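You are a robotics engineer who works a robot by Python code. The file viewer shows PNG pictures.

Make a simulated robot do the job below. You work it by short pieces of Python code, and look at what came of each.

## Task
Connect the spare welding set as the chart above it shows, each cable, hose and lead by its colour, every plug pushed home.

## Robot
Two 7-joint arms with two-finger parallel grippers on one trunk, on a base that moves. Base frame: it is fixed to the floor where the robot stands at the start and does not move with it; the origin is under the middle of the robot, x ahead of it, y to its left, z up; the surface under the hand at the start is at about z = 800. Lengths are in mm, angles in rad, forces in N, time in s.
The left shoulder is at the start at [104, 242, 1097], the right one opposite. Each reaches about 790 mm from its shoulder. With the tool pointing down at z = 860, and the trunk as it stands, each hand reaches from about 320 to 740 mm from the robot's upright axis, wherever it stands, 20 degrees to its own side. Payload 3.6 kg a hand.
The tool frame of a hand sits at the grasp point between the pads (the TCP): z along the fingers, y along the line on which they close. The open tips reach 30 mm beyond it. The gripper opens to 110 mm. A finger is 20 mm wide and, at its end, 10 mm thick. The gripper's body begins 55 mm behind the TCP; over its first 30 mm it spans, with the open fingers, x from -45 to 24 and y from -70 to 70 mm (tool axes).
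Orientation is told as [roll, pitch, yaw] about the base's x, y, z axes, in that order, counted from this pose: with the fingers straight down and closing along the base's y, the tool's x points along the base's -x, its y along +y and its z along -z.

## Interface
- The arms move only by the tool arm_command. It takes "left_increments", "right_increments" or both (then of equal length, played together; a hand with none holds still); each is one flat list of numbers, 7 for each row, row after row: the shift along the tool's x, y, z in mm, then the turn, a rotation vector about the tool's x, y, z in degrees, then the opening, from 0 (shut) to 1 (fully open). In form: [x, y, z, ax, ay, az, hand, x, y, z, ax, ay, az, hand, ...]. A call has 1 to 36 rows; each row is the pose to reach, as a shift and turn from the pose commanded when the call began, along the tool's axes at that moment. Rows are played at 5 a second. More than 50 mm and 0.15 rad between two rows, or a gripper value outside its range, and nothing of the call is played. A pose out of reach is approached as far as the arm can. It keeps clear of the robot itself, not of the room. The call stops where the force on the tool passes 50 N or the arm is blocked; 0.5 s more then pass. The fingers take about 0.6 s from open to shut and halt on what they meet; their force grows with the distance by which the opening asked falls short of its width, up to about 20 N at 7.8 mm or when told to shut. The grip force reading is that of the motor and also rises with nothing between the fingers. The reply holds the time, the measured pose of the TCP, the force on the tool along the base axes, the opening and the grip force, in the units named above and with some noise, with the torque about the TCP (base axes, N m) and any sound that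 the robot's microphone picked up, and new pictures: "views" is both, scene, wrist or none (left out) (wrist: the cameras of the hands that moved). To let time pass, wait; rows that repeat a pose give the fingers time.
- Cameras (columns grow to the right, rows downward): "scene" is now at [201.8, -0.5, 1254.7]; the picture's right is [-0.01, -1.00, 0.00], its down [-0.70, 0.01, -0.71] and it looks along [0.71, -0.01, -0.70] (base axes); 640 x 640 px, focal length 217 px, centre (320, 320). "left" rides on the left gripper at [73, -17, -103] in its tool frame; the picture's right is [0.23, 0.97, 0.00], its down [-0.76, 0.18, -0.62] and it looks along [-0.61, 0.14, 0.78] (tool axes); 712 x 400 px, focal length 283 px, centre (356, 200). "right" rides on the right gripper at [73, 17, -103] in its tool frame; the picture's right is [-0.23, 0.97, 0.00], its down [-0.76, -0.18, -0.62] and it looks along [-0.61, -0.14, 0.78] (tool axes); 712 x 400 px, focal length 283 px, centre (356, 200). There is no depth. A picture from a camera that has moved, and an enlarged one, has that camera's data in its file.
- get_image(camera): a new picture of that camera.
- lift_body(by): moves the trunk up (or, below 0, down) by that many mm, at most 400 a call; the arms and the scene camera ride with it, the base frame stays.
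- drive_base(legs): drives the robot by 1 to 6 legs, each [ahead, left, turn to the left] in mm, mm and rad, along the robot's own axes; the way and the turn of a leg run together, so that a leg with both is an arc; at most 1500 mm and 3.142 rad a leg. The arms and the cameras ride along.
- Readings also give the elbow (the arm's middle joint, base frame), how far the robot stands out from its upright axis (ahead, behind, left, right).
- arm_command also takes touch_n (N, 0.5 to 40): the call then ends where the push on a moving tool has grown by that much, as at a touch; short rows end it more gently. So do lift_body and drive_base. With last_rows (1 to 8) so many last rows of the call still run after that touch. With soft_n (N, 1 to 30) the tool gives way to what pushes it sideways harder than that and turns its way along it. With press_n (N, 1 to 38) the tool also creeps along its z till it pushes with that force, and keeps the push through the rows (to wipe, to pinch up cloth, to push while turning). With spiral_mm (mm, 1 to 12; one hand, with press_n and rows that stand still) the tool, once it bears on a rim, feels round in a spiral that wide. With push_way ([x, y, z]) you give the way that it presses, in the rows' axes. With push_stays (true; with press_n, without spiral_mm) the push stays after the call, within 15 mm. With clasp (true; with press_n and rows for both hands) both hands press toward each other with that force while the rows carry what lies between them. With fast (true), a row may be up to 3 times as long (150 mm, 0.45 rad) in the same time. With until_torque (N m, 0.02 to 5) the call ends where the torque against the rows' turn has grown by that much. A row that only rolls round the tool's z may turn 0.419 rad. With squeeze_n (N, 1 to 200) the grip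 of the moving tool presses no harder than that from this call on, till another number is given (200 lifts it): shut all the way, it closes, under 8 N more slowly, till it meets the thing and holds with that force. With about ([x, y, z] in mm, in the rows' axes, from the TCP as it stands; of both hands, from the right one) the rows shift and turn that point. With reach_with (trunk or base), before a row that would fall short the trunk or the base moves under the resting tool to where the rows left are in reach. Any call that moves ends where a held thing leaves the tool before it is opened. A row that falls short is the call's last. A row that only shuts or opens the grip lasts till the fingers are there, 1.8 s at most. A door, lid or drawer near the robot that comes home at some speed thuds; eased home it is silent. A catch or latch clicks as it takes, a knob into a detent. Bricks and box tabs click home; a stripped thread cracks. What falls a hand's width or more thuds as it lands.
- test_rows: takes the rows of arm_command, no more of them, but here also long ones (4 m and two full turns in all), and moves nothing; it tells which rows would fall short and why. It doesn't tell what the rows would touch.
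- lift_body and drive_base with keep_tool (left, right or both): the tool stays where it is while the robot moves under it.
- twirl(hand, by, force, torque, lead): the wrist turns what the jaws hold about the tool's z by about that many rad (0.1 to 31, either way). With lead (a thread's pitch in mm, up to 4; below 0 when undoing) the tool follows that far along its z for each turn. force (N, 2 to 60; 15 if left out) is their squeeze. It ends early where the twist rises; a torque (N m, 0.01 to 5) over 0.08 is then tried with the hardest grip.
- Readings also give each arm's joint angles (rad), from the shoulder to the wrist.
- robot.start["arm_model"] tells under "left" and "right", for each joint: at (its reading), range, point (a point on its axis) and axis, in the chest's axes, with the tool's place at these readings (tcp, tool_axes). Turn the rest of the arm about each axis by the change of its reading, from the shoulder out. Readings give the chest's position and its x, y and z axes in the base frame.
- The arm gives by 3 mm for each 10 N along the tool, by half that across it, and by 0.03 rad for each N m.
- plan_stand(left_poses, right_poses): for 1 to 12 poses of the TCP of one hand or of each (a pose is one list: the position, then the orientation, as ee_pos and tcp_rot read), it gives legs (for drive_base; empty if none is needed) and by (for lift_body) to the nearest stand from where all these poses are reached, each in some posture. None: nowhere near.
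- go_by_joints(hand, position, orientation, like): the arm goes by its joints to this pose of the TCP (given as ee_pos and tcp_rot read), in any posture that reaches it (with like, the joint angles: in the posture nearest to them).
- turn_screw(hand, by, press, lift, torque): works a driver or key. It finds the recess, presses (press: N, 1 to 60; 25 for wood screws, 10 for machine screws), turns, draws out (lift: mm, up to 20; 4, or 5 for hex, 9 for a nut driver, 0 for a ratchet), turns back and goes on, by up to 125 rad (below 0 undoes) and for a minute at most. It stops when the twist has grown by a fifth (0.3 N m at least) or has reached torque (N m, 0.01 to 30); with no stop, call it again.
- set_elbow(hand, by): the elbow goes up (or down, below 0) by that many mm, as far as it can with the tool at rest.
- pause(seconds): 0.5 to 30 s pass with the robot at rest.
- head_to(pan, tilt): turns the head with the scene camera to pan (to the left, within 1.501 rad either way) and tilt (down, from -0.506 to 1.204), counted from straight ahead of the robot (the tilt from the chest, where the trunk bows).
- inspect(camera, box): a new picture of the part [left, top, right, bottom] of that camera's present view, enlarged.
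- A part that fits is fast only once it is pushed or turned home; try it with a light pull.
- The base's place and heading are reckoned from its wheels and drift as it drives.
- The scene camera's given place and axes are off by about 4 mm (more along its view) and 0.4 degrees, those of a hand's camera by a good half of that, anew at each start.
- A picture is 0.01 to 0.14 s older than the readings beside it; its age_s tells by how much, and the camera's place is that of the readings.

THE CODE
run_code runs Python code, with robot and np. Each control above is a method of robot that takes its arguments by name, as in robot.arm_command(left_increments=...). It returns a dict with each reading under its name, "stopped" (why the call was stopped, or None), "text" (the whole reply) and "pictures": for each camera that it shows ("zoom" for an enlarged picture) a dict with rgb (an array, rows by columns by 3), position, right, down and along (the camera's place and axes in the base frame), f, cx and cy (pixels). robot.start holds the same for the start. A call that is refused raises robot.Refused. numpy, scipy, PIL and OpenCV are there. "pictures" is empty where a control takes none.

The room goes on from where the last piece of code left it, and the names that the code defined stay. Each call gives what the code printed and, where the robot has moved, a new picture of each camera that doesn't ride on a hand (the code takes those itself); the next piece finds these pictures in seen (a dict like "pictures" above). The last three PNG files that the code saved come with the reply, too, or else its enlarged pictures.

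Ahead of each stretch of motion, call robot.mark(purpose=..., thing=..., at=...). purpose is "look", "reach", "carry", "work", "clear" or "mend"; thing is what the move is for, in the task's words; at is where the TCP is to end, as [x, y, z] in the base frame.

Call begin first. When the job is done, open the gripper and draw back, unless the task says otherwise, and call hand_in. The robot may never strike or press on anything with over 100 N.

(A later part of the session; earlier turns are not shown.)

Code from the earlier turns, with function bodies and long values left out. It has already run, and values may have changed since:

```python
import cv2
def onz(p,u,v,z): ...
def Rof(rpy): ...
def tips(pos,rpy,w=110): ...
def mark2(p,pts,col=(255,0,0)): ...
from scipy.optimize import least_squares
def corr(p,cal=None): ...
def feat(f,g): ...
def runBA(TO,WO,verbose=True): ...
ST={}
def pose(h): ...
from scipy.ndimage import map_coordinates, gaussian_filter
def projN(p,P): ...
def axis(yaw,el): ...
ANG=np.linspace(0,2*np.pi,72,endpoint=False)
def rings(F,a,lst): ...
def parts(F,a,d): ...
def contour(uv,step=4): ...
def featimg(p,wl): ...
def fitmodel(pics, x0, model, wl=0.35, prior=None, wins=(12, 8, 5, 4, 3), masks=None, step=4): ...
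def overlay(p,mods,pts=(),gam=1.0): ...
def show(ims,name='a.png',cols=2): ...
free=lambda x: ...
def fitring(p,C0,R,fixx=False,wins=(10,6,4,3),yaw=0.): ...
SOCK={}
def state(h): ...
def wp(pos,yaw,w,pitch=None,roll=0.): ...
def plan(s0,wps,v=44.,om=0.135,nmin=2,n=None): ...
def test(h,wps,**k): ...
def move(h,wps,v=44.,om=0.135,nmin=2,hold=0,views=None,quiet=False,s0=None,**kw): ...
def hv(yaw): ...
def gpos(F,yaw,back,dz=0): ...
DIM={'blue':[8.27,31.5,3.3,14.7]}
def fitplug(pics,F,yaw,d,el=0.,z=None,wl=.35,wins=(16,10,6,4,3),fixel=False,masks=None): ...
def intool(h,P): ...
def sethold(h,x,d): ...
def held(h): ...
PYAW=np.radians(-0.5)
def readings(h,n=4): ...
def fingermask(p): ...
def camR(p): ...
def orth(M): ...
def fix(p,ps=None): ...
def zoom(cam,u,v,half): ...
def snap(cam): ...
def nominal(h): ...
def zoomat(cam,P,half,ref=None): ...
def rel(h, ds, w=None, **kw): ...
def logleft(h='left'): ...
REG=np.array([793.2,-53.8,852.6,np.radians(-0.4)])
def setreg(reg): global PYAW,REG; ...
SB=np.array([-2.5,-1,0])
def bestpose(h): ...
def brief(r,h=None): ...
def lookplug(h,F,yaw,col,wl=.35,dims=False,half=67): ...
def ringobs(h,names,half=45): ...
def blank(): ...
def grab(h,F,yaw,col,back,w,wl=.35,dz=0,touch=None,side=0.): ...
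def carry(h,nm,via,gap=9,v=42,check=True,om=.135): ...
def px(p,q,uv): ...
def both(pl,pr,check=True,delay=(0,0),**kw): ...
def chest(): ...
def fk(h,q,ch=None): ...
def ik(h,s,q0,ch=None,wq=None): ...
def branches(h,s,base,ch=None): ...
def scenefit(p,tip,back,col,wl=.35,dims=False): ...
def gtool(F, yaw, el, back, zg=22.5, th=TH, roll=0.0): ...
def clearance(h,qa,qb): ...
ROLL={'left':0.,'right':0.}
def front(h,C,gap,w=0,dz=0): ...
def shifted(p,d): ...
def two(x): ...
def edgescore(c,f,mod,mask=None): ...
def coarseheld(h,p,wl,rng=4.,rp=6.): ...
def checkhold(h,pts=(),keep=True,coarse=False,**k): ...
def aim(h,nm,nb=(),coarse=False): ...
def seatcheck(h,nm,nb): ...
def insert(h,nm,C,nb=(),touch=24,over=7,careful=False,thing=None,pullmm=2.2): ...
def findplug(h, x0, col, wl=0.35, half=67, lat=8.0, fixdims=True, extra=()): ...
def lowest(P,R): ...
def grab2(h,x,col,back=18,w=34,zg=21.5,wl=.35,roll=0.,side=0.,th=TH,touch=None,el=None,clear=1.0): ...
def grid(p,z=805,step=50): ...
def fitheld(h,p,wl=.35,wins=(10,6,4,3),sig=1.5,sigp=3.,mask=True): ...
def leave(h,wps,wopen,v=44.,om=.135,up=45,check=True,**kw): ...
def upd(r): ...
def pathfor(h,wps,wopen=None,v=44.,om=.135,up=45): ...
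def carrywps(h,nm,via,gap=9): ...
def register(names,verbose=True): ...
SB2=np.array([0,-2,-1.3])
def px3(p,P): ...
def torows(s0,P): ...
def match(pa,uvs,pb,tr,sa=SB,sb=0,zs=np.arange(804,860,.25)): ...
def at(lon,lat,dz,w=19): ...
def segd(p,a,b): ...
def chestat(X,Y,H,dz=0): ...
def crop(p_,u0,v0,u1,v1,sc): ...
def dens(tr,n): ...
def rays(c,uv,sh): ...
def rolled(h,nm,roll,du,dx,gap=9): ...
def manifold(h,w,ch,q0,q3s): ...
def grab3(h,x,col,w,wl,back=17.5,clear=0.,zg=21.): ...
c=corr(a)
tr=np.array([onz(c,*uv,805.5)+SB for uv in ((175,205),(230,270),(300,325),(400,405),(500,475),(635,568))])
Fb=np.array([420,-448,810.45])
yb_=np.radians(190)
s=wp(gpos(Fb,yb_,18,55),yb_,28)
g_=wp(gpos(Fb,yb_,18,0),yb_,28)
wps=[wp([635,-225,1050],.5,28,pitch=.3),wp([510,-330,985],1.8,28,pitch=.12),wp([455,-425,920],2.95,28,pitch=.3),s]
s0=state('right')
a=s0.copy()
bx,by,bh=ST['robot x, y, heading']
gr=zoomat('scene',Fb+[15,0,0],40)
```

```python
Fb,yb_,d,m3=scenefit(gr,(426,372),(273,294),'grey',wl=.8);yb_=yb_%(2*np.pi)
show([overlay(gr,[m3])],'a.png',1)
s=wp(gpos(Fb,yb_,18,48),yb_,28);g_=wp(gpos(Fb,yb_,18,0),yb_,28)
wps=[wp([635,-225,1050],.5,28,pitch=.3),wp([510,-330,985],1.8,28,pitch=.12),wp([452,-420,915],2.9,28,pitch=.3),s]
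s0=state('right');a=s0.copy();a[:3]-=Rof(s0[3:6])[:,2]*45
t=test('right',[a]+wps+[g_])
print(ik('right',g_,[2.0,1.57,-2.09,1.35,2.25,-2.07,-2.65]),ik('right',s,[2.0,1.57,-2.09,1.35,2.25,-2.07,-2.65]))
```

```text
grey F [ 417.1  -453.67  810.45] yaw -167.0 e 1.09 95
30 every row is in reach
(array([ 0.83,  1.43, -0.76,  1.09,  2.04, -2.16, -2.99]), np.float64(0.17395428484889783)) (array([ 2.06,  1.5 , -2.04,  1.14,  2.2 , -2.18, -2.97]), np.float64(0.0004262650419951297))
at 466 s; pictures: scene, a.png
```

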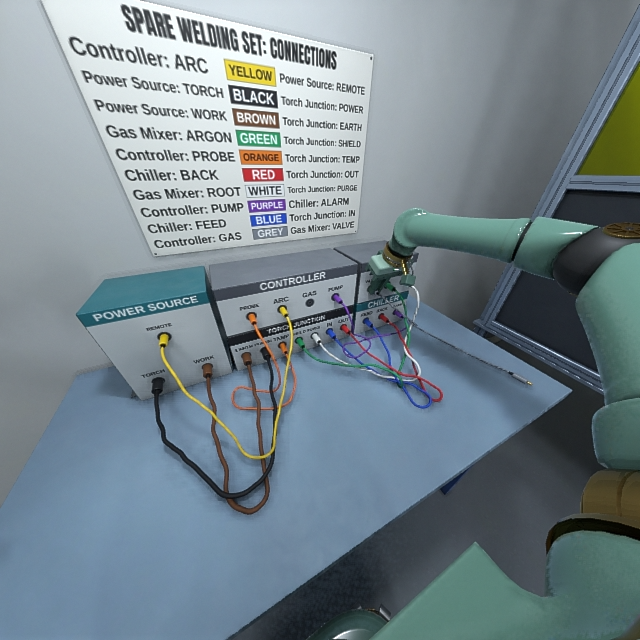

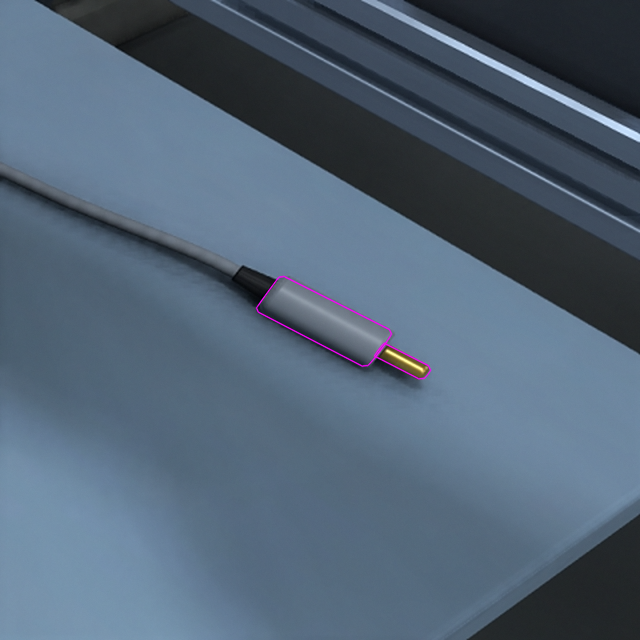

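```python
s=wp(gpos(Fb,yb_,18,52)+[0,100,0],yb_,28)
wps=[wp([635,-215,1050],.5,28,pitch=.3),wp([515,-285,990],1.85,28,pitch=.12),wp([455,-335,925],3.0,28,pitch=.3),s]
robot.mark(purpose='reach',thing='second grey plug',at=(s[:3]-[0,100,0]).tolist())
r=leave('right',wps,27)
if r and not r['stopped']:
    r=upd(robot.drive_base(legs=[[0,-100.,0]]));brief(r,'right');print(r['robot x, y, heading'],r['stopped'])
    A_,B_=register(['GAS'])
    x,p=findplug('right',np.r_[Fb,yb_,0],'grey',wl=.8,lat=10)
```

```text
right t 473.3 pos [446.1, -349.3, 885.1] rot [-0.001, -0.438, -2.912] F [0.4, 0.1, -0.2]  w 26.7 gf 0.1 q [2.13, 1.6, -2.02, 1.6, 2.37, -2.4, -2.46] elb [238.8, -302.9, 1094.2]
   rows 30 err [ 1.91 -1.86  1.1 ]
right t 474.9 pos [446.4, -450.5, 884.2] rot [-0.001, -0.438, -2.913] F [0.0, -0.4, 0.5]  w 26.7 gf 0.1 q [2.13, 1.6, -2.02, 1.6, 2.37, -2.4, -2.46] elb [236.3, -403.6, 1092.8]
[114.5, 154.0, 0.001] None
GAS [-0.99 -2.22  0.2 ] 0.03 72
plug [ 419.19 -453.1   811.  ] [189.83  -2.64] 0.14 104
at 475 s; pictures: scene, a.png
```

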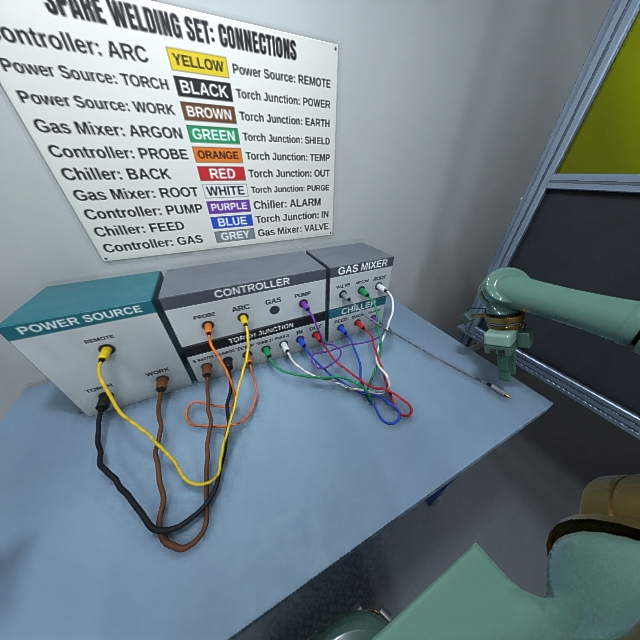

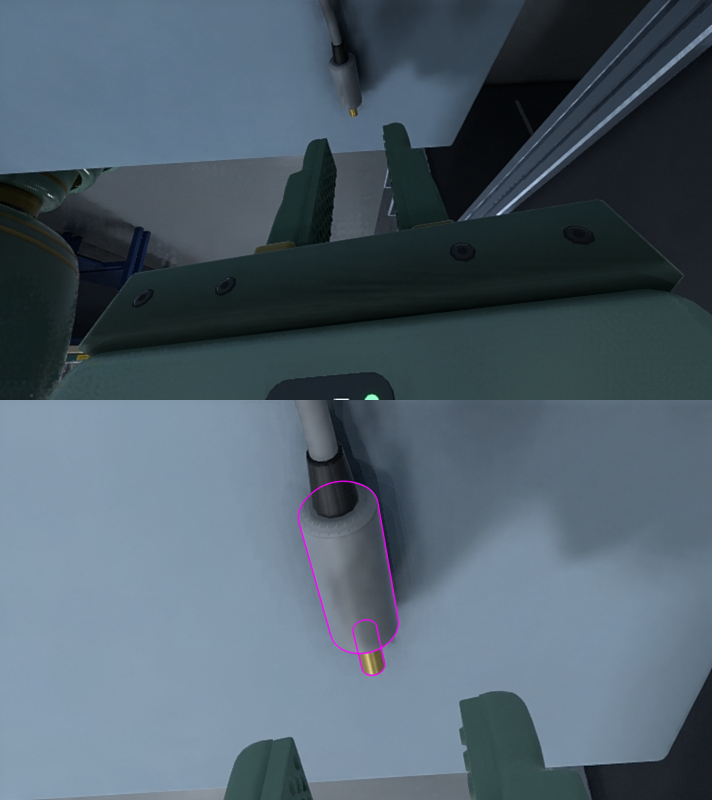

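```python
setreg(REG+[0,-2,0,0])
x[4]=0
_=grab3('right',x,'grey',27,.8,back=17.5,clear=-.2)
a=zoom('scene',365,330,45);show([a['rgb']],'b.png',1)
```

```text
right t 475.9 pos [445.1, -447.9, 832.5] rot [0.004, -0.437, -2.969] F [-0.5, 0.8, -0.4]  w 26.7 gf 0.0 q [2.02, 1.56, -2.09, 1.56, 2.22, -2.1, -2.59] elb [247.7, -401.1, 1091.0]
   rows 4 err [-0.07  0.7  -0.18]
left to go [-0.08 -1.85 -1.47]
right t 476.6 pos [445.5, -447.6, 832.6] rot [0.003, -0.436, -2.969] F [-1.0, -1.2, -1.1] None M [0.0, -0.01, 0.0] w 13.6 | None []
expected [-15.62  -0.35  31.03]
coarse [-15.62  -0.35  33.03] 25.0
held F [-15.52  32.61] pitch 25.0 e 0.46 87
at 477 s; pictures: scene, a.png, b.png
```

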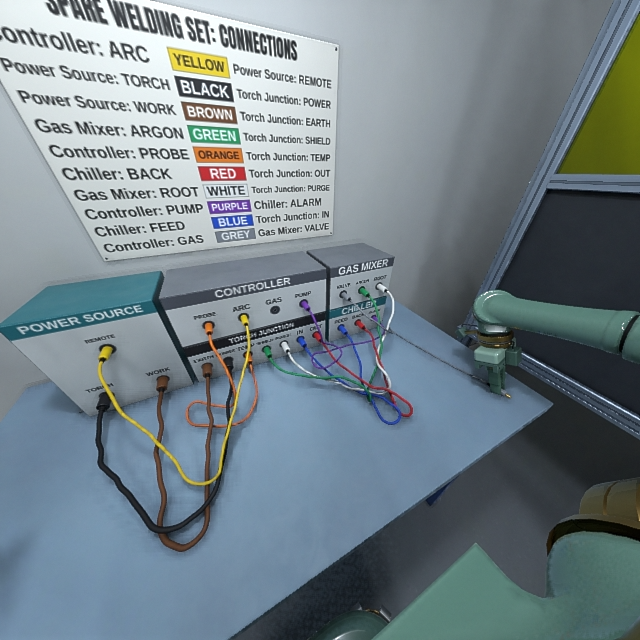

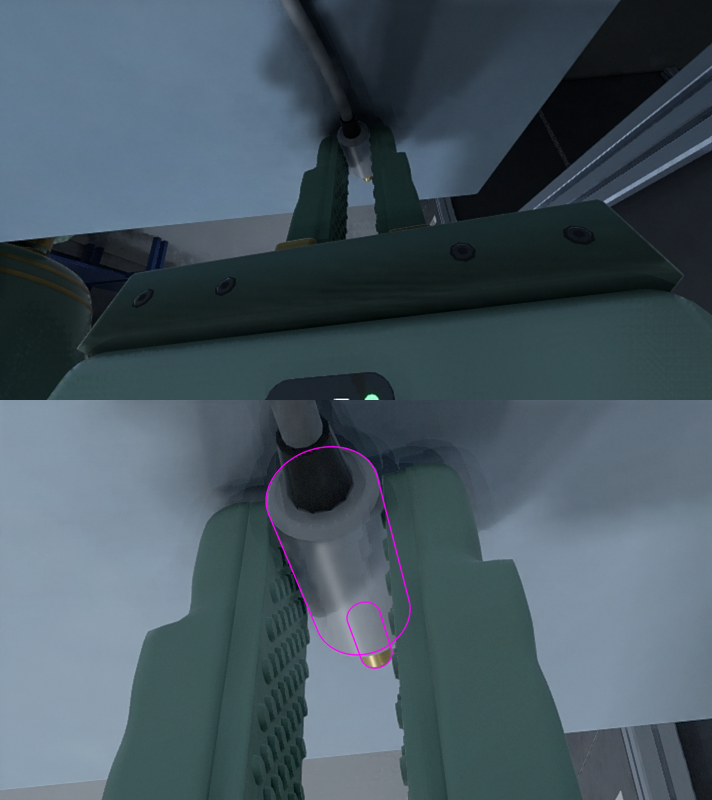

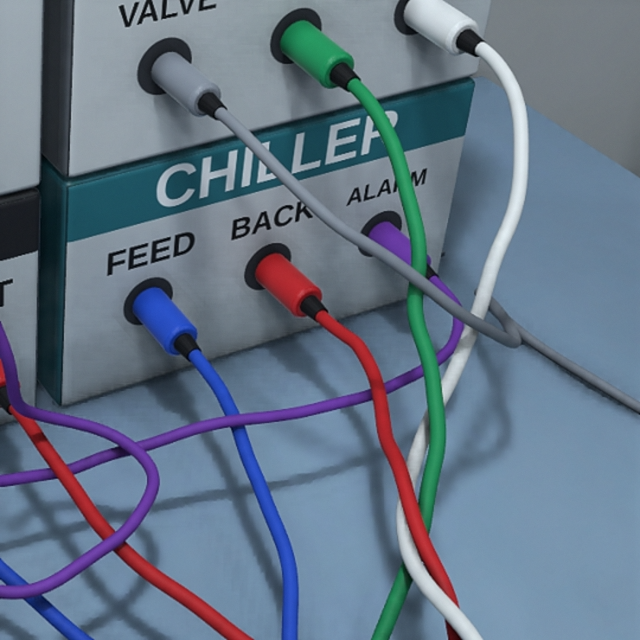

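```python
ROLL['right']=0.
robot.mark(purpose='carry',thing='grey plug to GAS',at=front('right',SOCK['GAS'],9)[:3].tolist())
wps=[wp([458,-443,865],3.22,0,pitch=.36),wp([520,-370,965],2.3,0,pitch=.15),wp([595,-200,1075],1.15,0,pitch=.3)]
t=test('right',wps,v=34)
if 'every row is in reach' in t['text']:
    r=move('right',wps,v=34);bestpose('right')
    _=checkhold('right',sig=1.5,sigp=4)
    a=zoom('scene',365,330,70);show([a['rgb']],'b.png',1)
```

```text
19 every row is in reach
right t 481.5 pos [594.9, -202.1, 1074.1] rot [0.005, -0.301, 1.145] F [0.3, -0.1, -0.5]  w 13.7 gf 20.3 q [2.41, 1.25, -1.8, 1.8, 2.65, -1.96, 0.1] elb [323.3, -377.8, 1165.5]
   rows 19 err [-0.1 -2.1 -0.9]
held F [-15.71  32.69] pitch 25.1 e 0.53 88
at 482 s; pictures: scene, a.png, b.png
```

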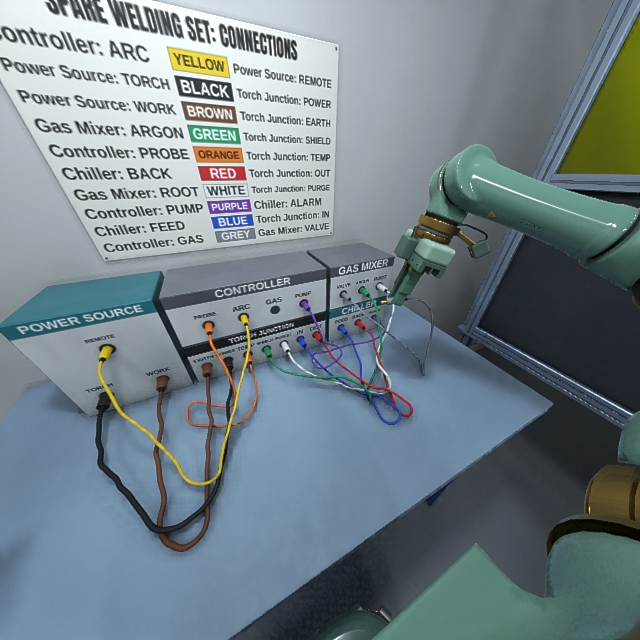

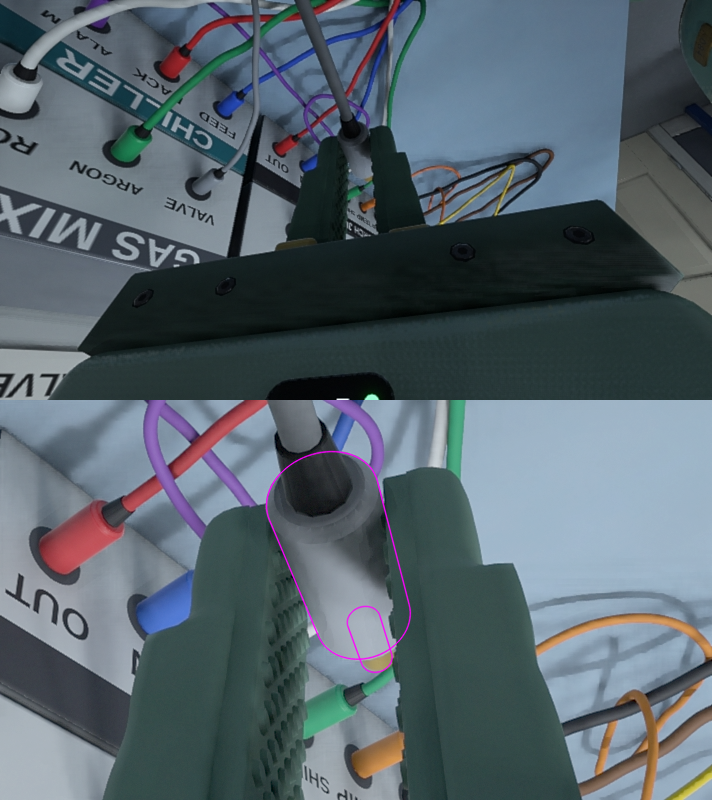

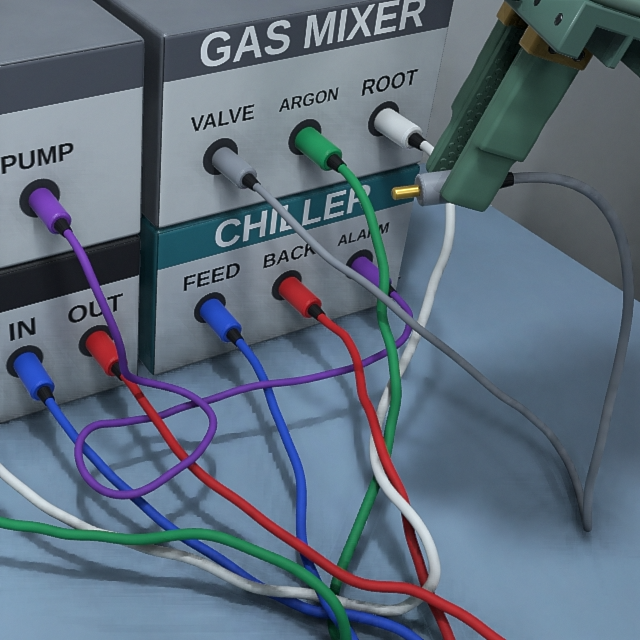

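```python
r=carry('right','GAS',[wp([630,-60,1105],.5,0,pitch=.45),wp([685,12,1055],.08,0)],v=34,om=.125)
if r and not r['stopped']:
    C,ok=aim('right','GAS',[])
    a=zoom('scene',335,345,75);show([a['rgb']],'b.png',1)
```

```text
right t 484.5 pos [743.2, 15.2, 995.8] rot [-0.004, -0.439, 0.007] F [-0.1, -0.3, -0.2]  w 13.7 gf 19.8 q [2.3, 0.45, -2.06, 1.59, 1.98, -1.3, 1.47] elb [479.0, -201.9, 1224.4]
   rows 13 err [ 0.03  0.03 -0.74]
held F [-15.44  32.29] pitch 24.8 e 0.57 75
GAS ring [790.62  15.72 973.89] 0.12 27 | from neighbours [793.16  14.77 973.6 ] | map [793.16  14.77 973.6 ] | tip [783.97  14.76 973.58]
  use [790.62  15.72 973.89] tip->hole [6.65 0.96 0.3 ] OK
at 485 s; pictures: scene, a.png, b.png
```

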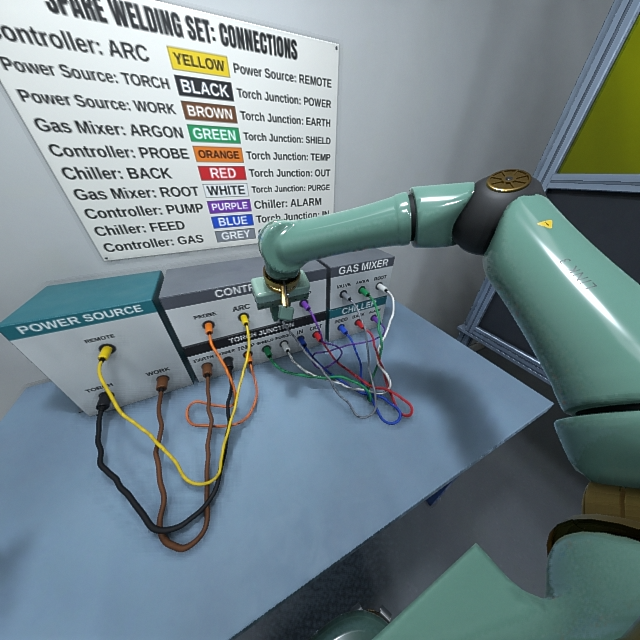

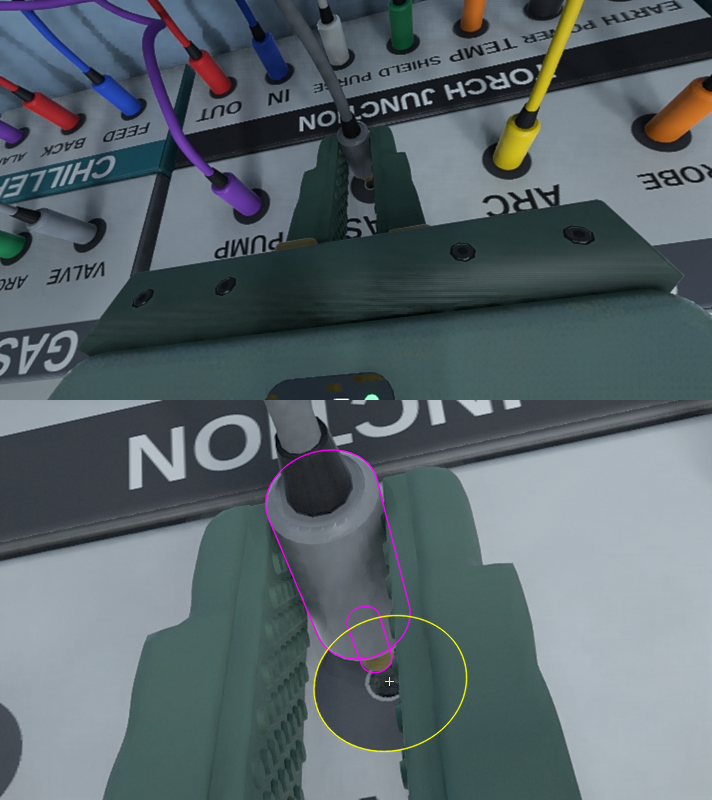

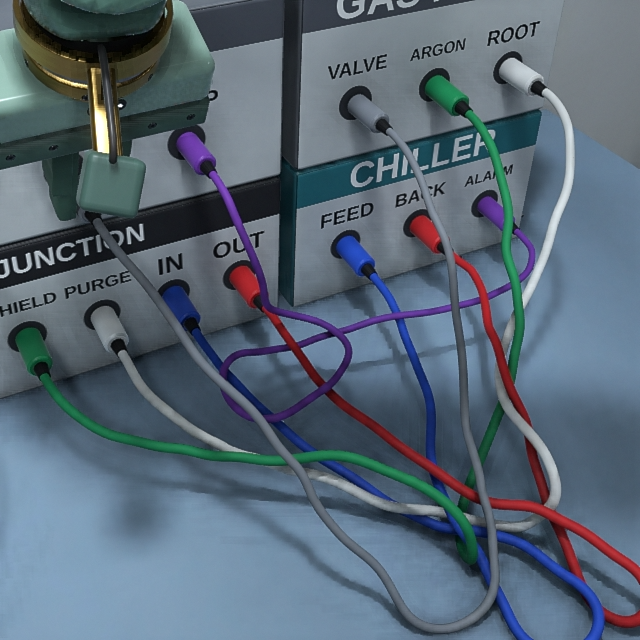

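```python
C=np.array([792.2,15.4,973.3])
r=insert('right','GAS',C,[],touch=20,over=6.5)
```

```text
right t 486.6 pos [762.7, 15.8, 996.1] rot [0.002, -0.422, 0.001] F [-14.4, 1.4, 0.9]  w 13.7 gf 20.6 q [2.26, 0.42, -2.04, 1.46, 2.03, -1.32, 1.39] elb [490.7, -192.1, 1213.3]
  STOP: None ['heard: snap']
  gap to panel 2.3
right t 487.5 pos [763.8, 16.4, 996.3] rot [0.001, -0.441, -0.005] F [7.1, 1.5, 0.3] [6.36, 0.82, 0.56] M [0.03, -0.22, 0.06] w 13.7 | None []
held F [-16.04  32.67] pitch 24.4 e 0.46 74
at 488 s; pictures: scene, a.png
```

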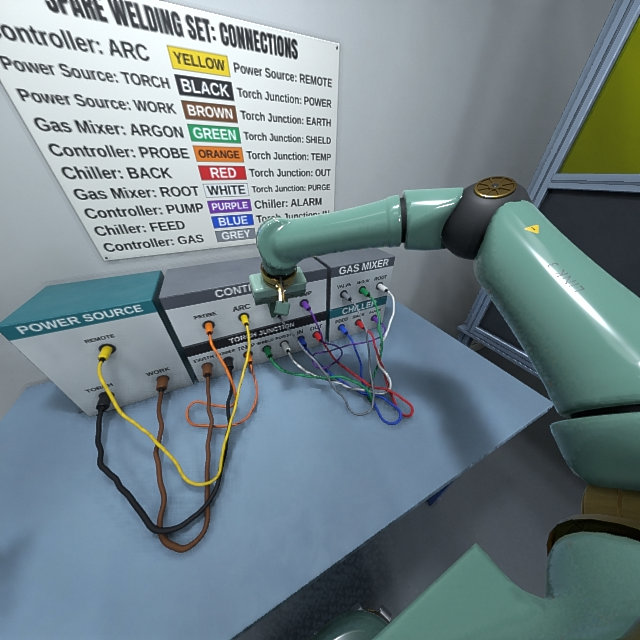

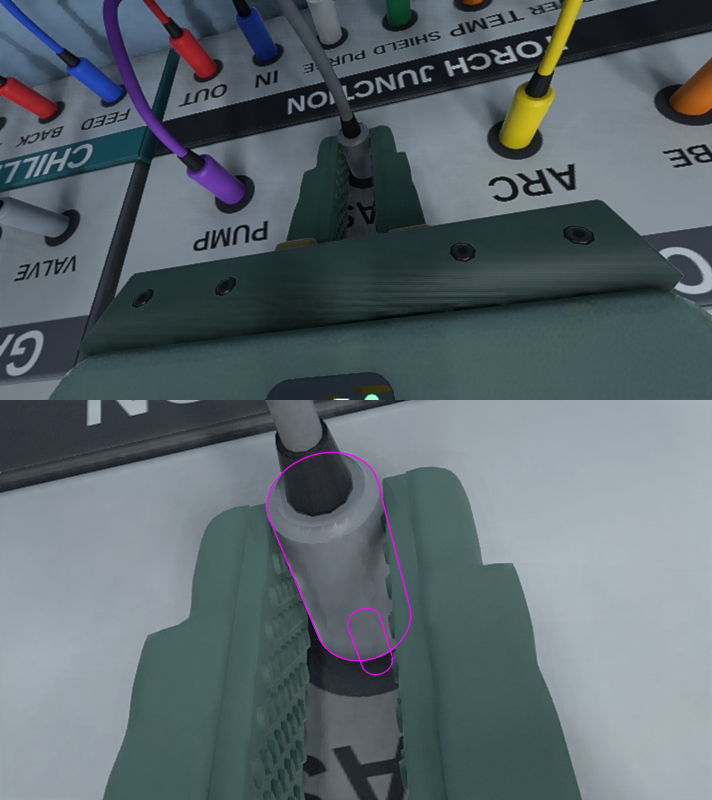

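```python
end=wp([585,-150,1130],0,40,pitch=.5)
robot.mark(purpose='clear',thing='welding set',at=end[:3].tolist())
r=leave('right',[wp([680,-20,1085],0,34),end],27)
col=dict(TORCH='black',REMOTE='yellow',WORK='brown',EARTH='brown',PROBE='orange',POWER='black',TEMP='orange',ARC='yellow',SHIELD='green',GAS='grey',PURGE='white',IN='blue',PUMP='purple',OUT='red',FEED='blue',VALVE='grey',BACK='red',ARGON='green',ALARM='purple',ROOT='white')
S_=snap('scene');Z={}
for nm in col:
    u,v=projN(corr(S_),(SOCK[nm]-SB+[-8,0,4])[None])[0];dist=(SOCK[nm]-S_['position'])@S_['along']
    Z[nm]=zoom('scene',u,v,max(13,int(217*42/dist)))
def lab(nm,im):
    im=cv2.resize(im,(320,320),interpolation=cv2.INTER_AREA).copy();cv2.putText(im,nm,(4,312),0,.6,(255,255,0),2);return im
ks=list(col)
show([lab(n_,Z[n_]['rgb']) for n_ in ks[:12]],'a.png',4);show([lab(n_,Z[n_]['rgb']) for n_ in ks[12:]],'b.png',4)
```

```text
right t 491.5 pos [584.5, -150.9, 1131.7] rot [0.0, -0.487, 0.001] F [-0.3, -0.3, -0.1]  w 39.8 gf 0.1 q [2.67, 1.15, -1.84, 2.1, 2.34, -1.89, 1.53] elb [324.0, -364.7, 1209.3]
   rows 10 err [-0.5 -0.9  1.7]
at 492 s; pictures: scene, a.png, b.png
```

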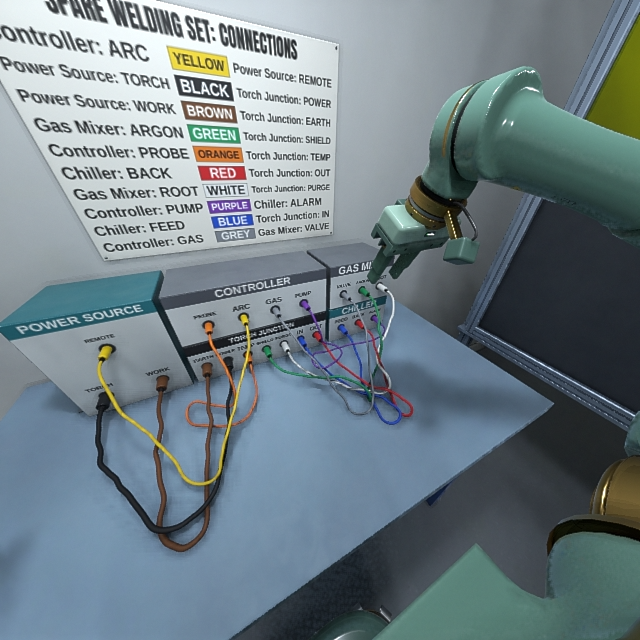

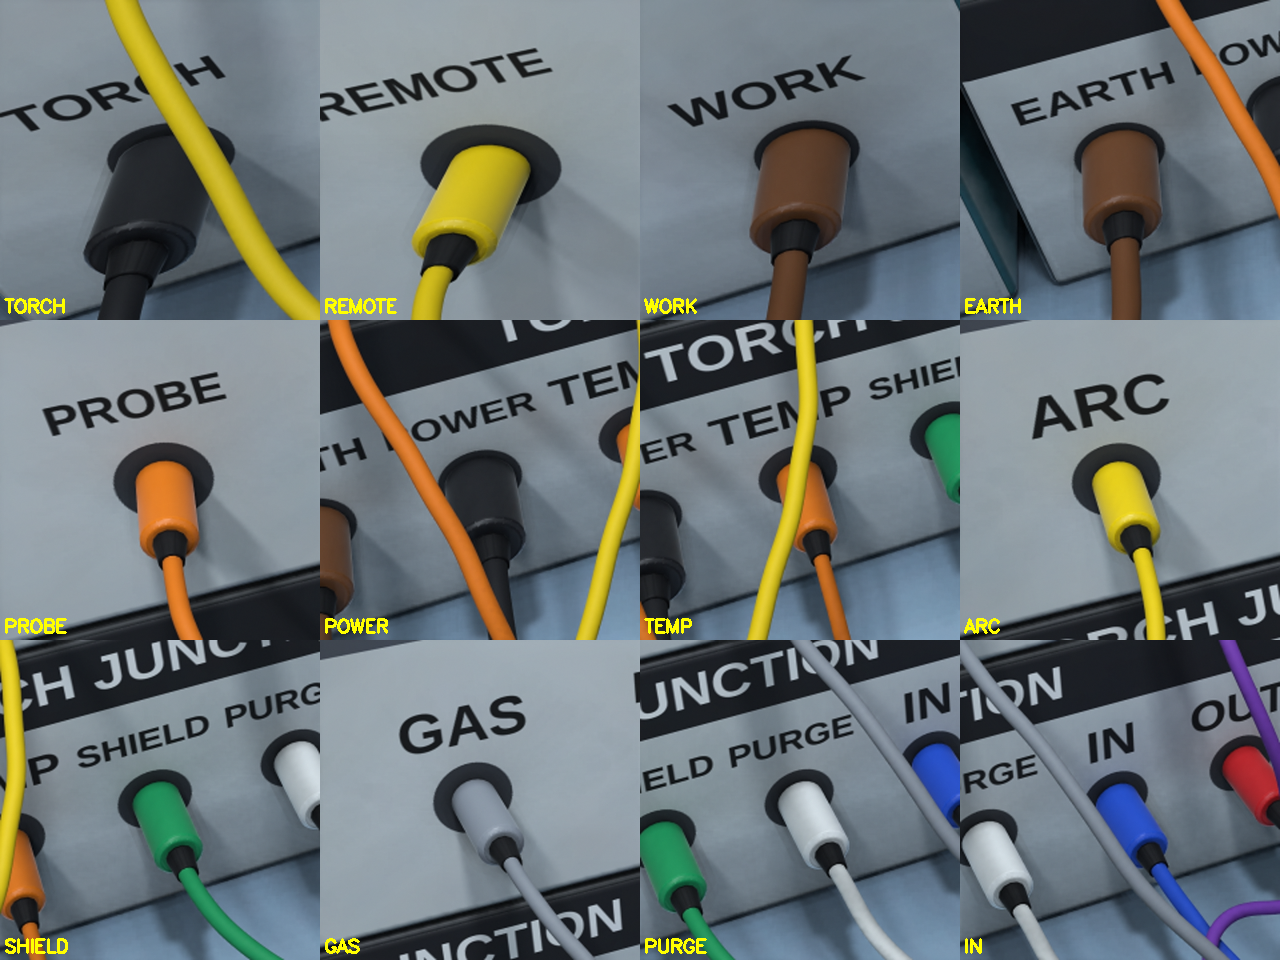

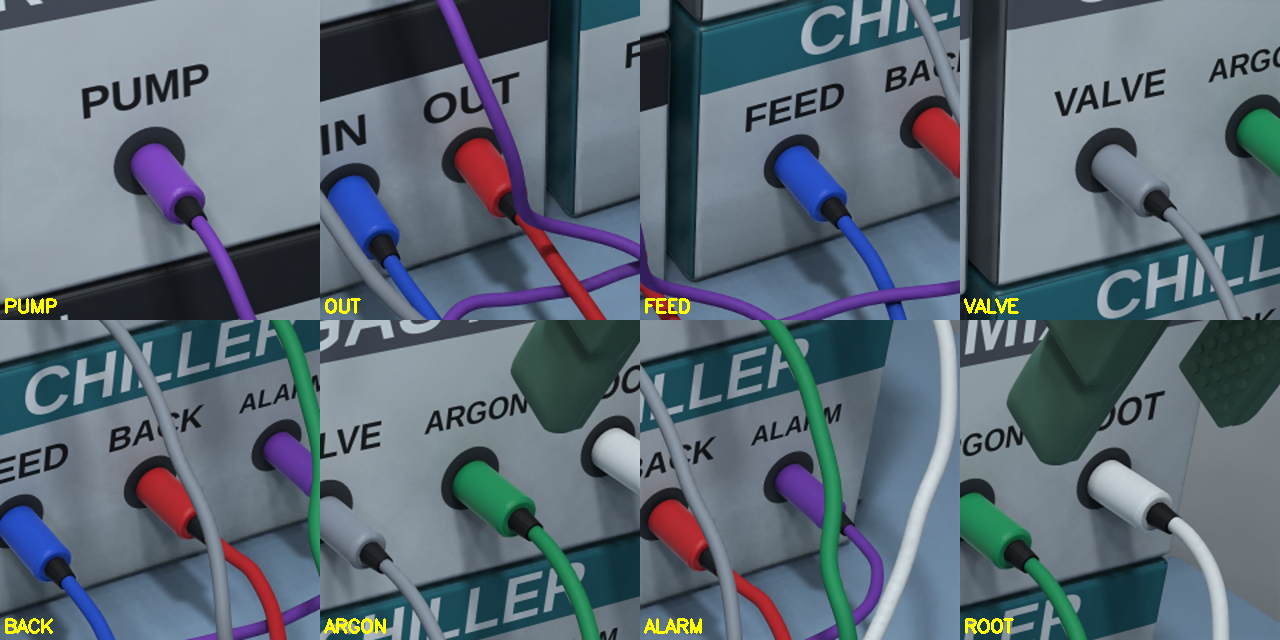

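```python
def seatgap(nm,p,sh):
    c=corr(p);d=list(DIM[col[nm]]);d[3]=.1;C=SOCK[nm]-sh;ax_=hv(PYAW);ey_=hv(PYAW+np.pi/2);ez=np.array([0,0,1.])
    L=gaussian_filter(p['rgb'].astype(float).mean(2),1.0);v=np.array([0,0,13.1]);sc=np.linalg.norm(projN(c,(C+ey_)[None])-projN(c,C[None]))
    for w in (5,3,1.5,1):
        Cc=C+ey_*v[0]+ez*v[1];hull=cv2.convexHull(np.vstack([projN(c,P_) for P_ in parts(Cc,ax_,[d[0]+1,d[1]+12,d[2],.1])]).astype(np.float32));M=[]
        for a_ in np.linspace(0,2*np.pi,90,endpoint=False):
            dr=ey_*np.cos(a_)+ez*np.sin(a_);s_=np.arange(-w,w+.01,.05);uv=projN(c,Cc+np.outer(v[2]+s_,dr))
            if cv2.pointPolygonTest(hull,tuple(map(float,uv[len(uv)//2])),True)>-.6*sc: continue
            pr=map_coordinates(L,[uv[:,1],uv[:,0]],order=1);g=np.gradient(pr);m=np.argmax(g)
            if pr[min(m+15,len(pr)-1)]-pr[max(m-15,0)]<20 or m in (0,len(g)-1): continue
            M.append(np.r_[v[:2]+(v[2]+s_[m])*np.array([np.cos(a_),np.sin(a_)])])
        M=np.array(M)
        if len(M)<12: return None
        v=least_squares(lambda q:np.r_[np.hypot(M[:,0]-q[0],M[:,1]-q[1])-q[2],(q[2]-13.1)*.5],v,loss='soft_l1',f_scale=.15).x
    Cc=C+ey_*v[0]+ez*v[1]
    mod=lambda x:(Cc-ax_*x[0]+ey_*x[1]+ez*x[2],ax_,d)
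    x,e,n=fitmodel([p],[0,0,0],mod,wl={'black':1,'white':.8,'grey':.8,'brown':.5}.get(col[nm],.25),prior=lambda x:[x[1]*150,x[2]*150],wins=(16,10,6,4,3))
    im=overlay(p,[mod(x)]);ring=Cc+v[2]*(np.outer(np.cos(ANG),ey_)+np.outer(np.sin(ANG),ez))
    cv2.polylines(im,[(projN(c,ring)*16).astype(np.int32)],True,(255,255,0),1,cv2.LINE_AA,4)
    return x[0],v[2],len(M),e,im
ims=[]
for nm in ks:
    o_=seatgap(nm,Z[nm],SB2)
    if o_ is None: print(nm,'no fit');continue
    print(f'{nm:7s}{col[nm]:7s} gap {o_[0]:5.1f}  ring r {o_[1]:.1f} n {o_[2]} e {o_[3]:.2f}');ims.append(lab(nm,o_[4]))
show(ims[:12],'a.png',4);show(ims[12:],'b.png',4)
```

```text
TORCH  black   gap   1.9  ring r 13.1 n 41 e 1.11
REMOTE yellow  gap  -0.2  ring r 13.1 n 68 e 0.51
WORK   brown   gap   0.4  ring r 13.1 n 52 e 0.45
EARTH  brown   gap   0.3  ring r 13.1 n 52 e 0.40
PROBE  orange  gap   0.0  ring r 13.1 n 67 e 0.07
POWER  black   gap  -3.6  ring r 12.9 n 51 e 1.18
TEMP   orange  gap   0.6  ring r 13.1 n 60 e 0.54
ARC    yellow  gap   0.5  ring r 13.1 n 68 e 0.04
SHIELD green   gap  -0.0  ring r 13.2 n 64 e 0.50
GAS    grey    gap   0.2  ring r 13.1 n 67 e 0.42
PURGE  white   gap   0.3  ring r 13.1 n 64 e 0.33
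IN     blue    gap  -0.1  ring r 13.6 n 52 e 0.56
PUMP   purple  gap   0.2  ring r 13.1 n 68 e 0.12
OUT    red     gap  -0.0  ring r 12.7 n 62 e 0.59
FEED   blue    gap   0.2  ring r 13.0 n 64 e 0.58
VALVE  grey    gap   1.0  ring r 13.0 n 67 e 0.48
BACK   red     gap   1.2  ring r 12.9 n 64 e 1.12
ARGON  green   gap  -0.0  ring r 13.1 n 64 e 0.84
ALARM  purple  gap  -0.5  ring r 13.0 n 67 e 1.04
ROOT   white   gap  -0.2  ring r 13.1 n 64 e 0.55
at 492 s; pictures: a.png, b.png
```

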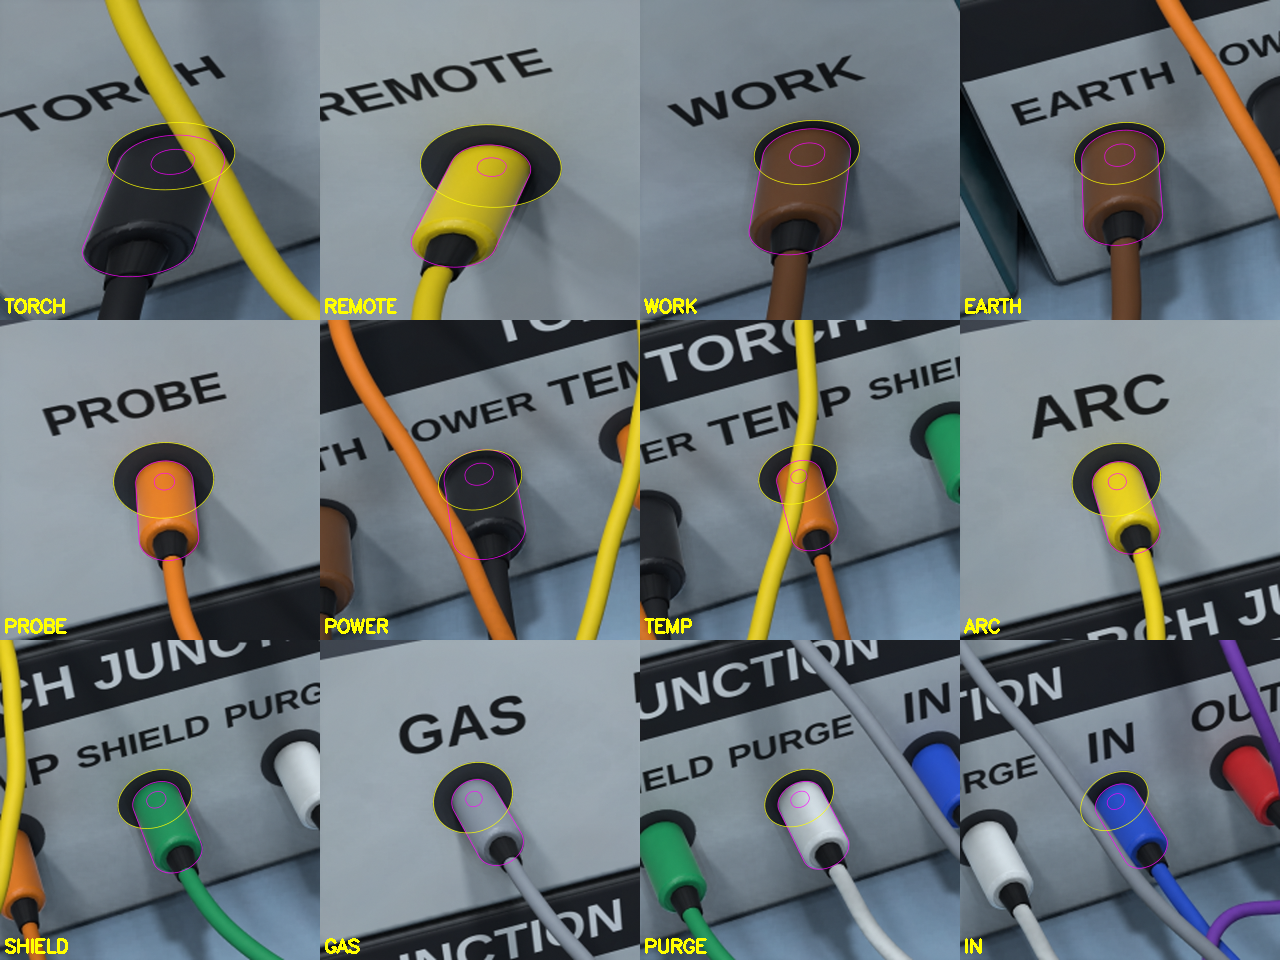

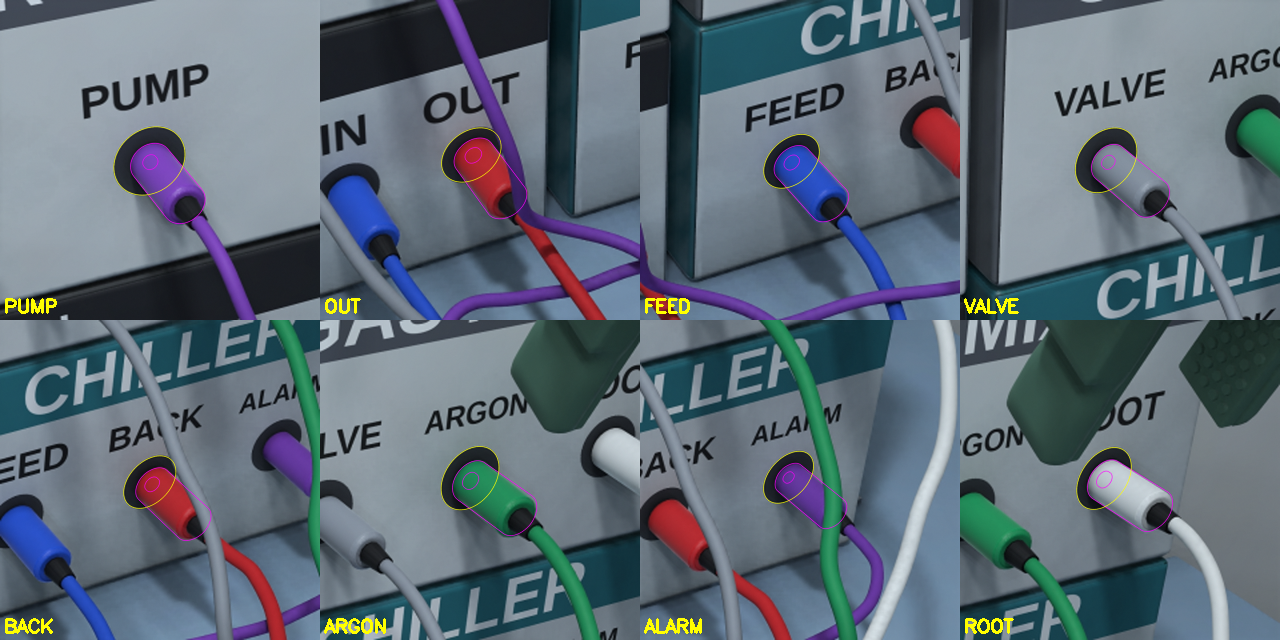

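```python
ims=[]
for cam,names in (('left',['TORCH','WORK','POWER','EARTH']),('right',['VALVE','BACK','GAS','ARGON'])):
    S2_=snap(cam)
    for nm in names:
        u,v=projN(corr(S2_),(SOCK[nm]-[12,0,0])[None])[0]
        if not(15<u<697 and 10<v<390): print(cam,nm,'out of view',u,v);continue
        p_=zoomat(cam,SOCK[nm]-[12,0,0],34)
        try: o_=seatgap(nm,p_,np.zeros(3))
        except Exception as e: print(nm,'err',e);o_=None
        if o_ is None: print(cam,nm,'no fit');ims.append(p_['rgb']);continue
        print(f'{cam} {nm:7s} gap {o_[0]:5.1f}  ring r {o_[1]:.1f} n {o_[2]} e {o_[3]:.2f}')
        ims.append((255*(o_[4]/255.)**.7).astype(np.uint8))
show(ims,'a.png',2)
```

```text
left TORCH   gap  -3.9  ring r 13.2 n 53 e 0.85
left WORK    gap   0.1  ring r 13.2 n 53 e 0.62
left POWER   gap  -3.3  ring r 13.2 n 53 e 0.91
left EARTH   gap   0.1  ring r 13.2 n 52 e 0.62
right VALVE   gap   1.0  ring r 13.1 n 67 e 0.49
right BACK    gap   0.9  ring r 13.2 n 64 e 0.05
right GAS     gap  -0.1  ring r 13.2 n 67 e 0.57
right ARGON no fit
at 492 s; pictures: a.png
```

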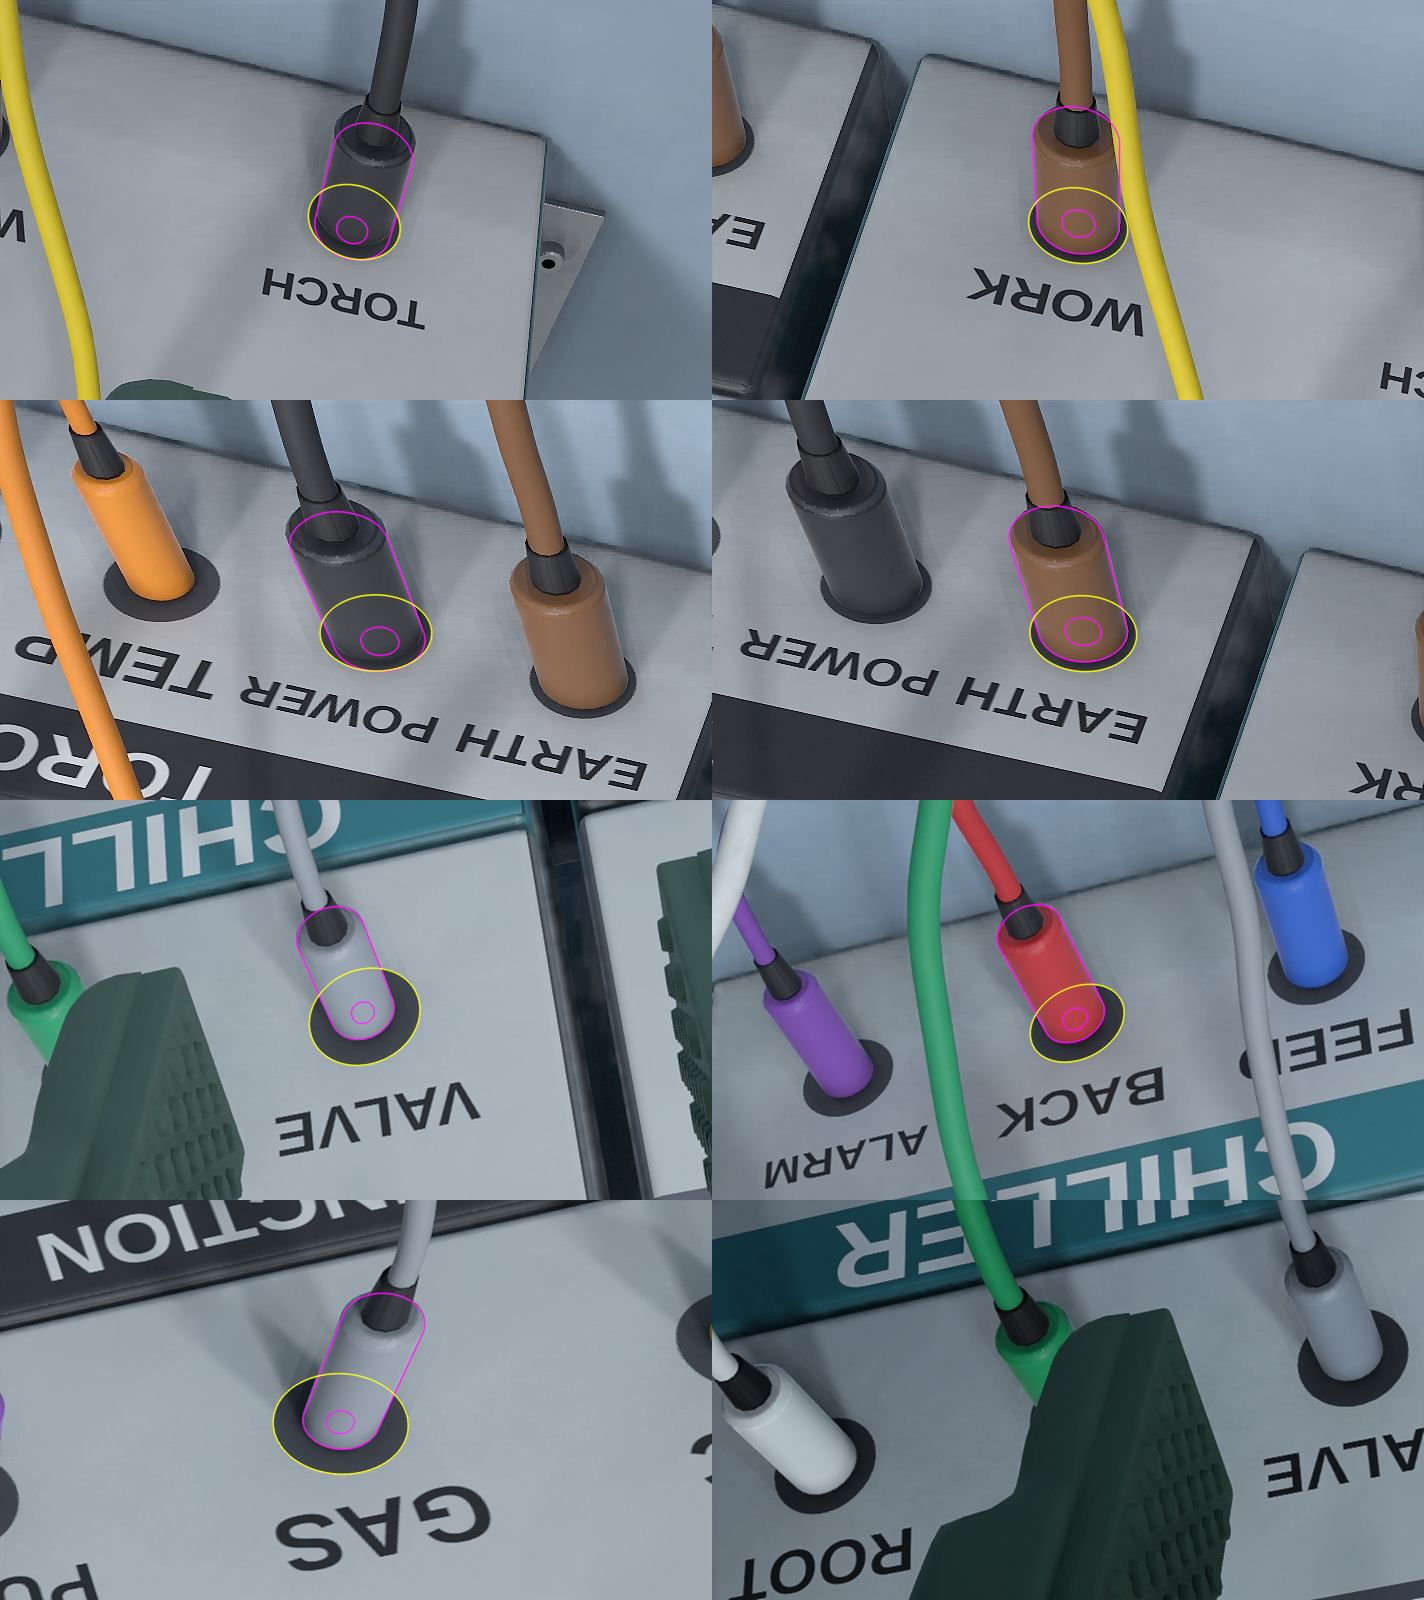

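```python
def backgap(nm,p,sh,g0=0.):
    c=corr(p);d=list(DIM[col[nm]]);d[3]=.1;ax_=hv(PYAW);ey_=hv(PYAW+np.pi/2);ez=np.array([0,0,1.]);C=SOCK[nm]-sh
    L=gaussian_filter(p['rgb'].astype(float).mean(2),1.0);v=np.array([0,0,13.1]);sc=np.linalg.norm(projN(c,(C+ey_)[None])-projN(c,C[None]))
    for w in (5,3,1.5,1):
        Cc=C+ey_*v[0]+ez*v[1];hull=cv2.convexHull(np.vstack([projN(c,P_) for P_ in parts(Cc,ax_,[d[0]+1,d[1]+12,d[2],.1])]).astype(np.float32));M=[]
        for a_ in np.linspace(0,2*np.pi,90,endpoint=False):
            dr=ey_*np.cos(a_)+ez*np.sin(a_);s_=np.arange(-w,w+.01,.05);uv=projN(c,Cc+np.outer(v[2]+s_,dr))
            if cv2.pointPolygonTest(hull,tuple(map(float,uv[len(uv)//2])),True)>-.3*sc: continue
            pr=map_coordinates(L,[uv[:,1],uv[:,0]],order=1);g=np.gradient(pr);m=np.argmax(g)
            if pr[min(m+15,len(pr)-1)]-pr[max(m-15,0)]<20 or m in (0,len(g)-1): continue
            M.append(np.r_[v[:2]+(v[2]+s_[m])*np.array([np.cos(a_),np.sin(a_)])])
        M=np.array(M);v=least_squares(lambda q:np.r_[np.hypot(M[:,0]-q[0],M[:,1]-q[1])-q[2],(q[2]-13.1)*2],v,loss='soft_l1',f_scale=.15).x
    Cc=C+ey_*v[0]+ez*v[1]
    mask=np.zeros(p['rgb'].shape[:2],np.uint8)
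    for P_ in (parts(Cc+ax_*1,ax_,[15,8,1,.1])[0],parts(Cc-ax_*31,ax_,[7,30,1,.1])[0]):
        cv2.fillConvexPoly(mask,cv2.convexHull(projN(c,P_).astype(np.int32)),1)
    mod=lambda x:(Cc-ax_*x[0]+ey_*x[1]+ez*x[2],ax_,d)
    x,e,n=fitmodel([p],[g0,0,0],mod,wl=1. if col[nm]=='black' else .5,prior=lambda x:[x[1]*150,x[2]*150],wins=(12,8,5,4,3),masks=[mask],step=2)
    return x[0],e,n,overlay(p,[mod(x)],gam=.6)
ims=[]
for nm in ('TORCH','WORK','POWER','EARTH'):
    p_=zoomat('left',SOCK[nm]-[14,0,0],24);o_=backgap(nm,p_,np.zeros(3));o2=backgap(nm,Z[nm],SB2);print(nm,'left cam',np.round(o_[:3],2),'scene',np.round(o2[:3],2));ims.append(o_[3])
show(ims,'a.png',2)
```

```text
TORCH left cam [  2.33   1.   100.  ] scene [  2.18   0.76 161.  ]
WORK left cam [ 0.14  1.09 73.  ] scene [  0.45   0.54 127.  ]
POWER left cam [  0.19   0.97 124.  ] scene [ 0.42  0.75 89.  ]
EARTH left cam [  0.52   0.54 113.  ] scene [  0.09   0.5  107.  ]
at 492 s; pictures: a.png
```

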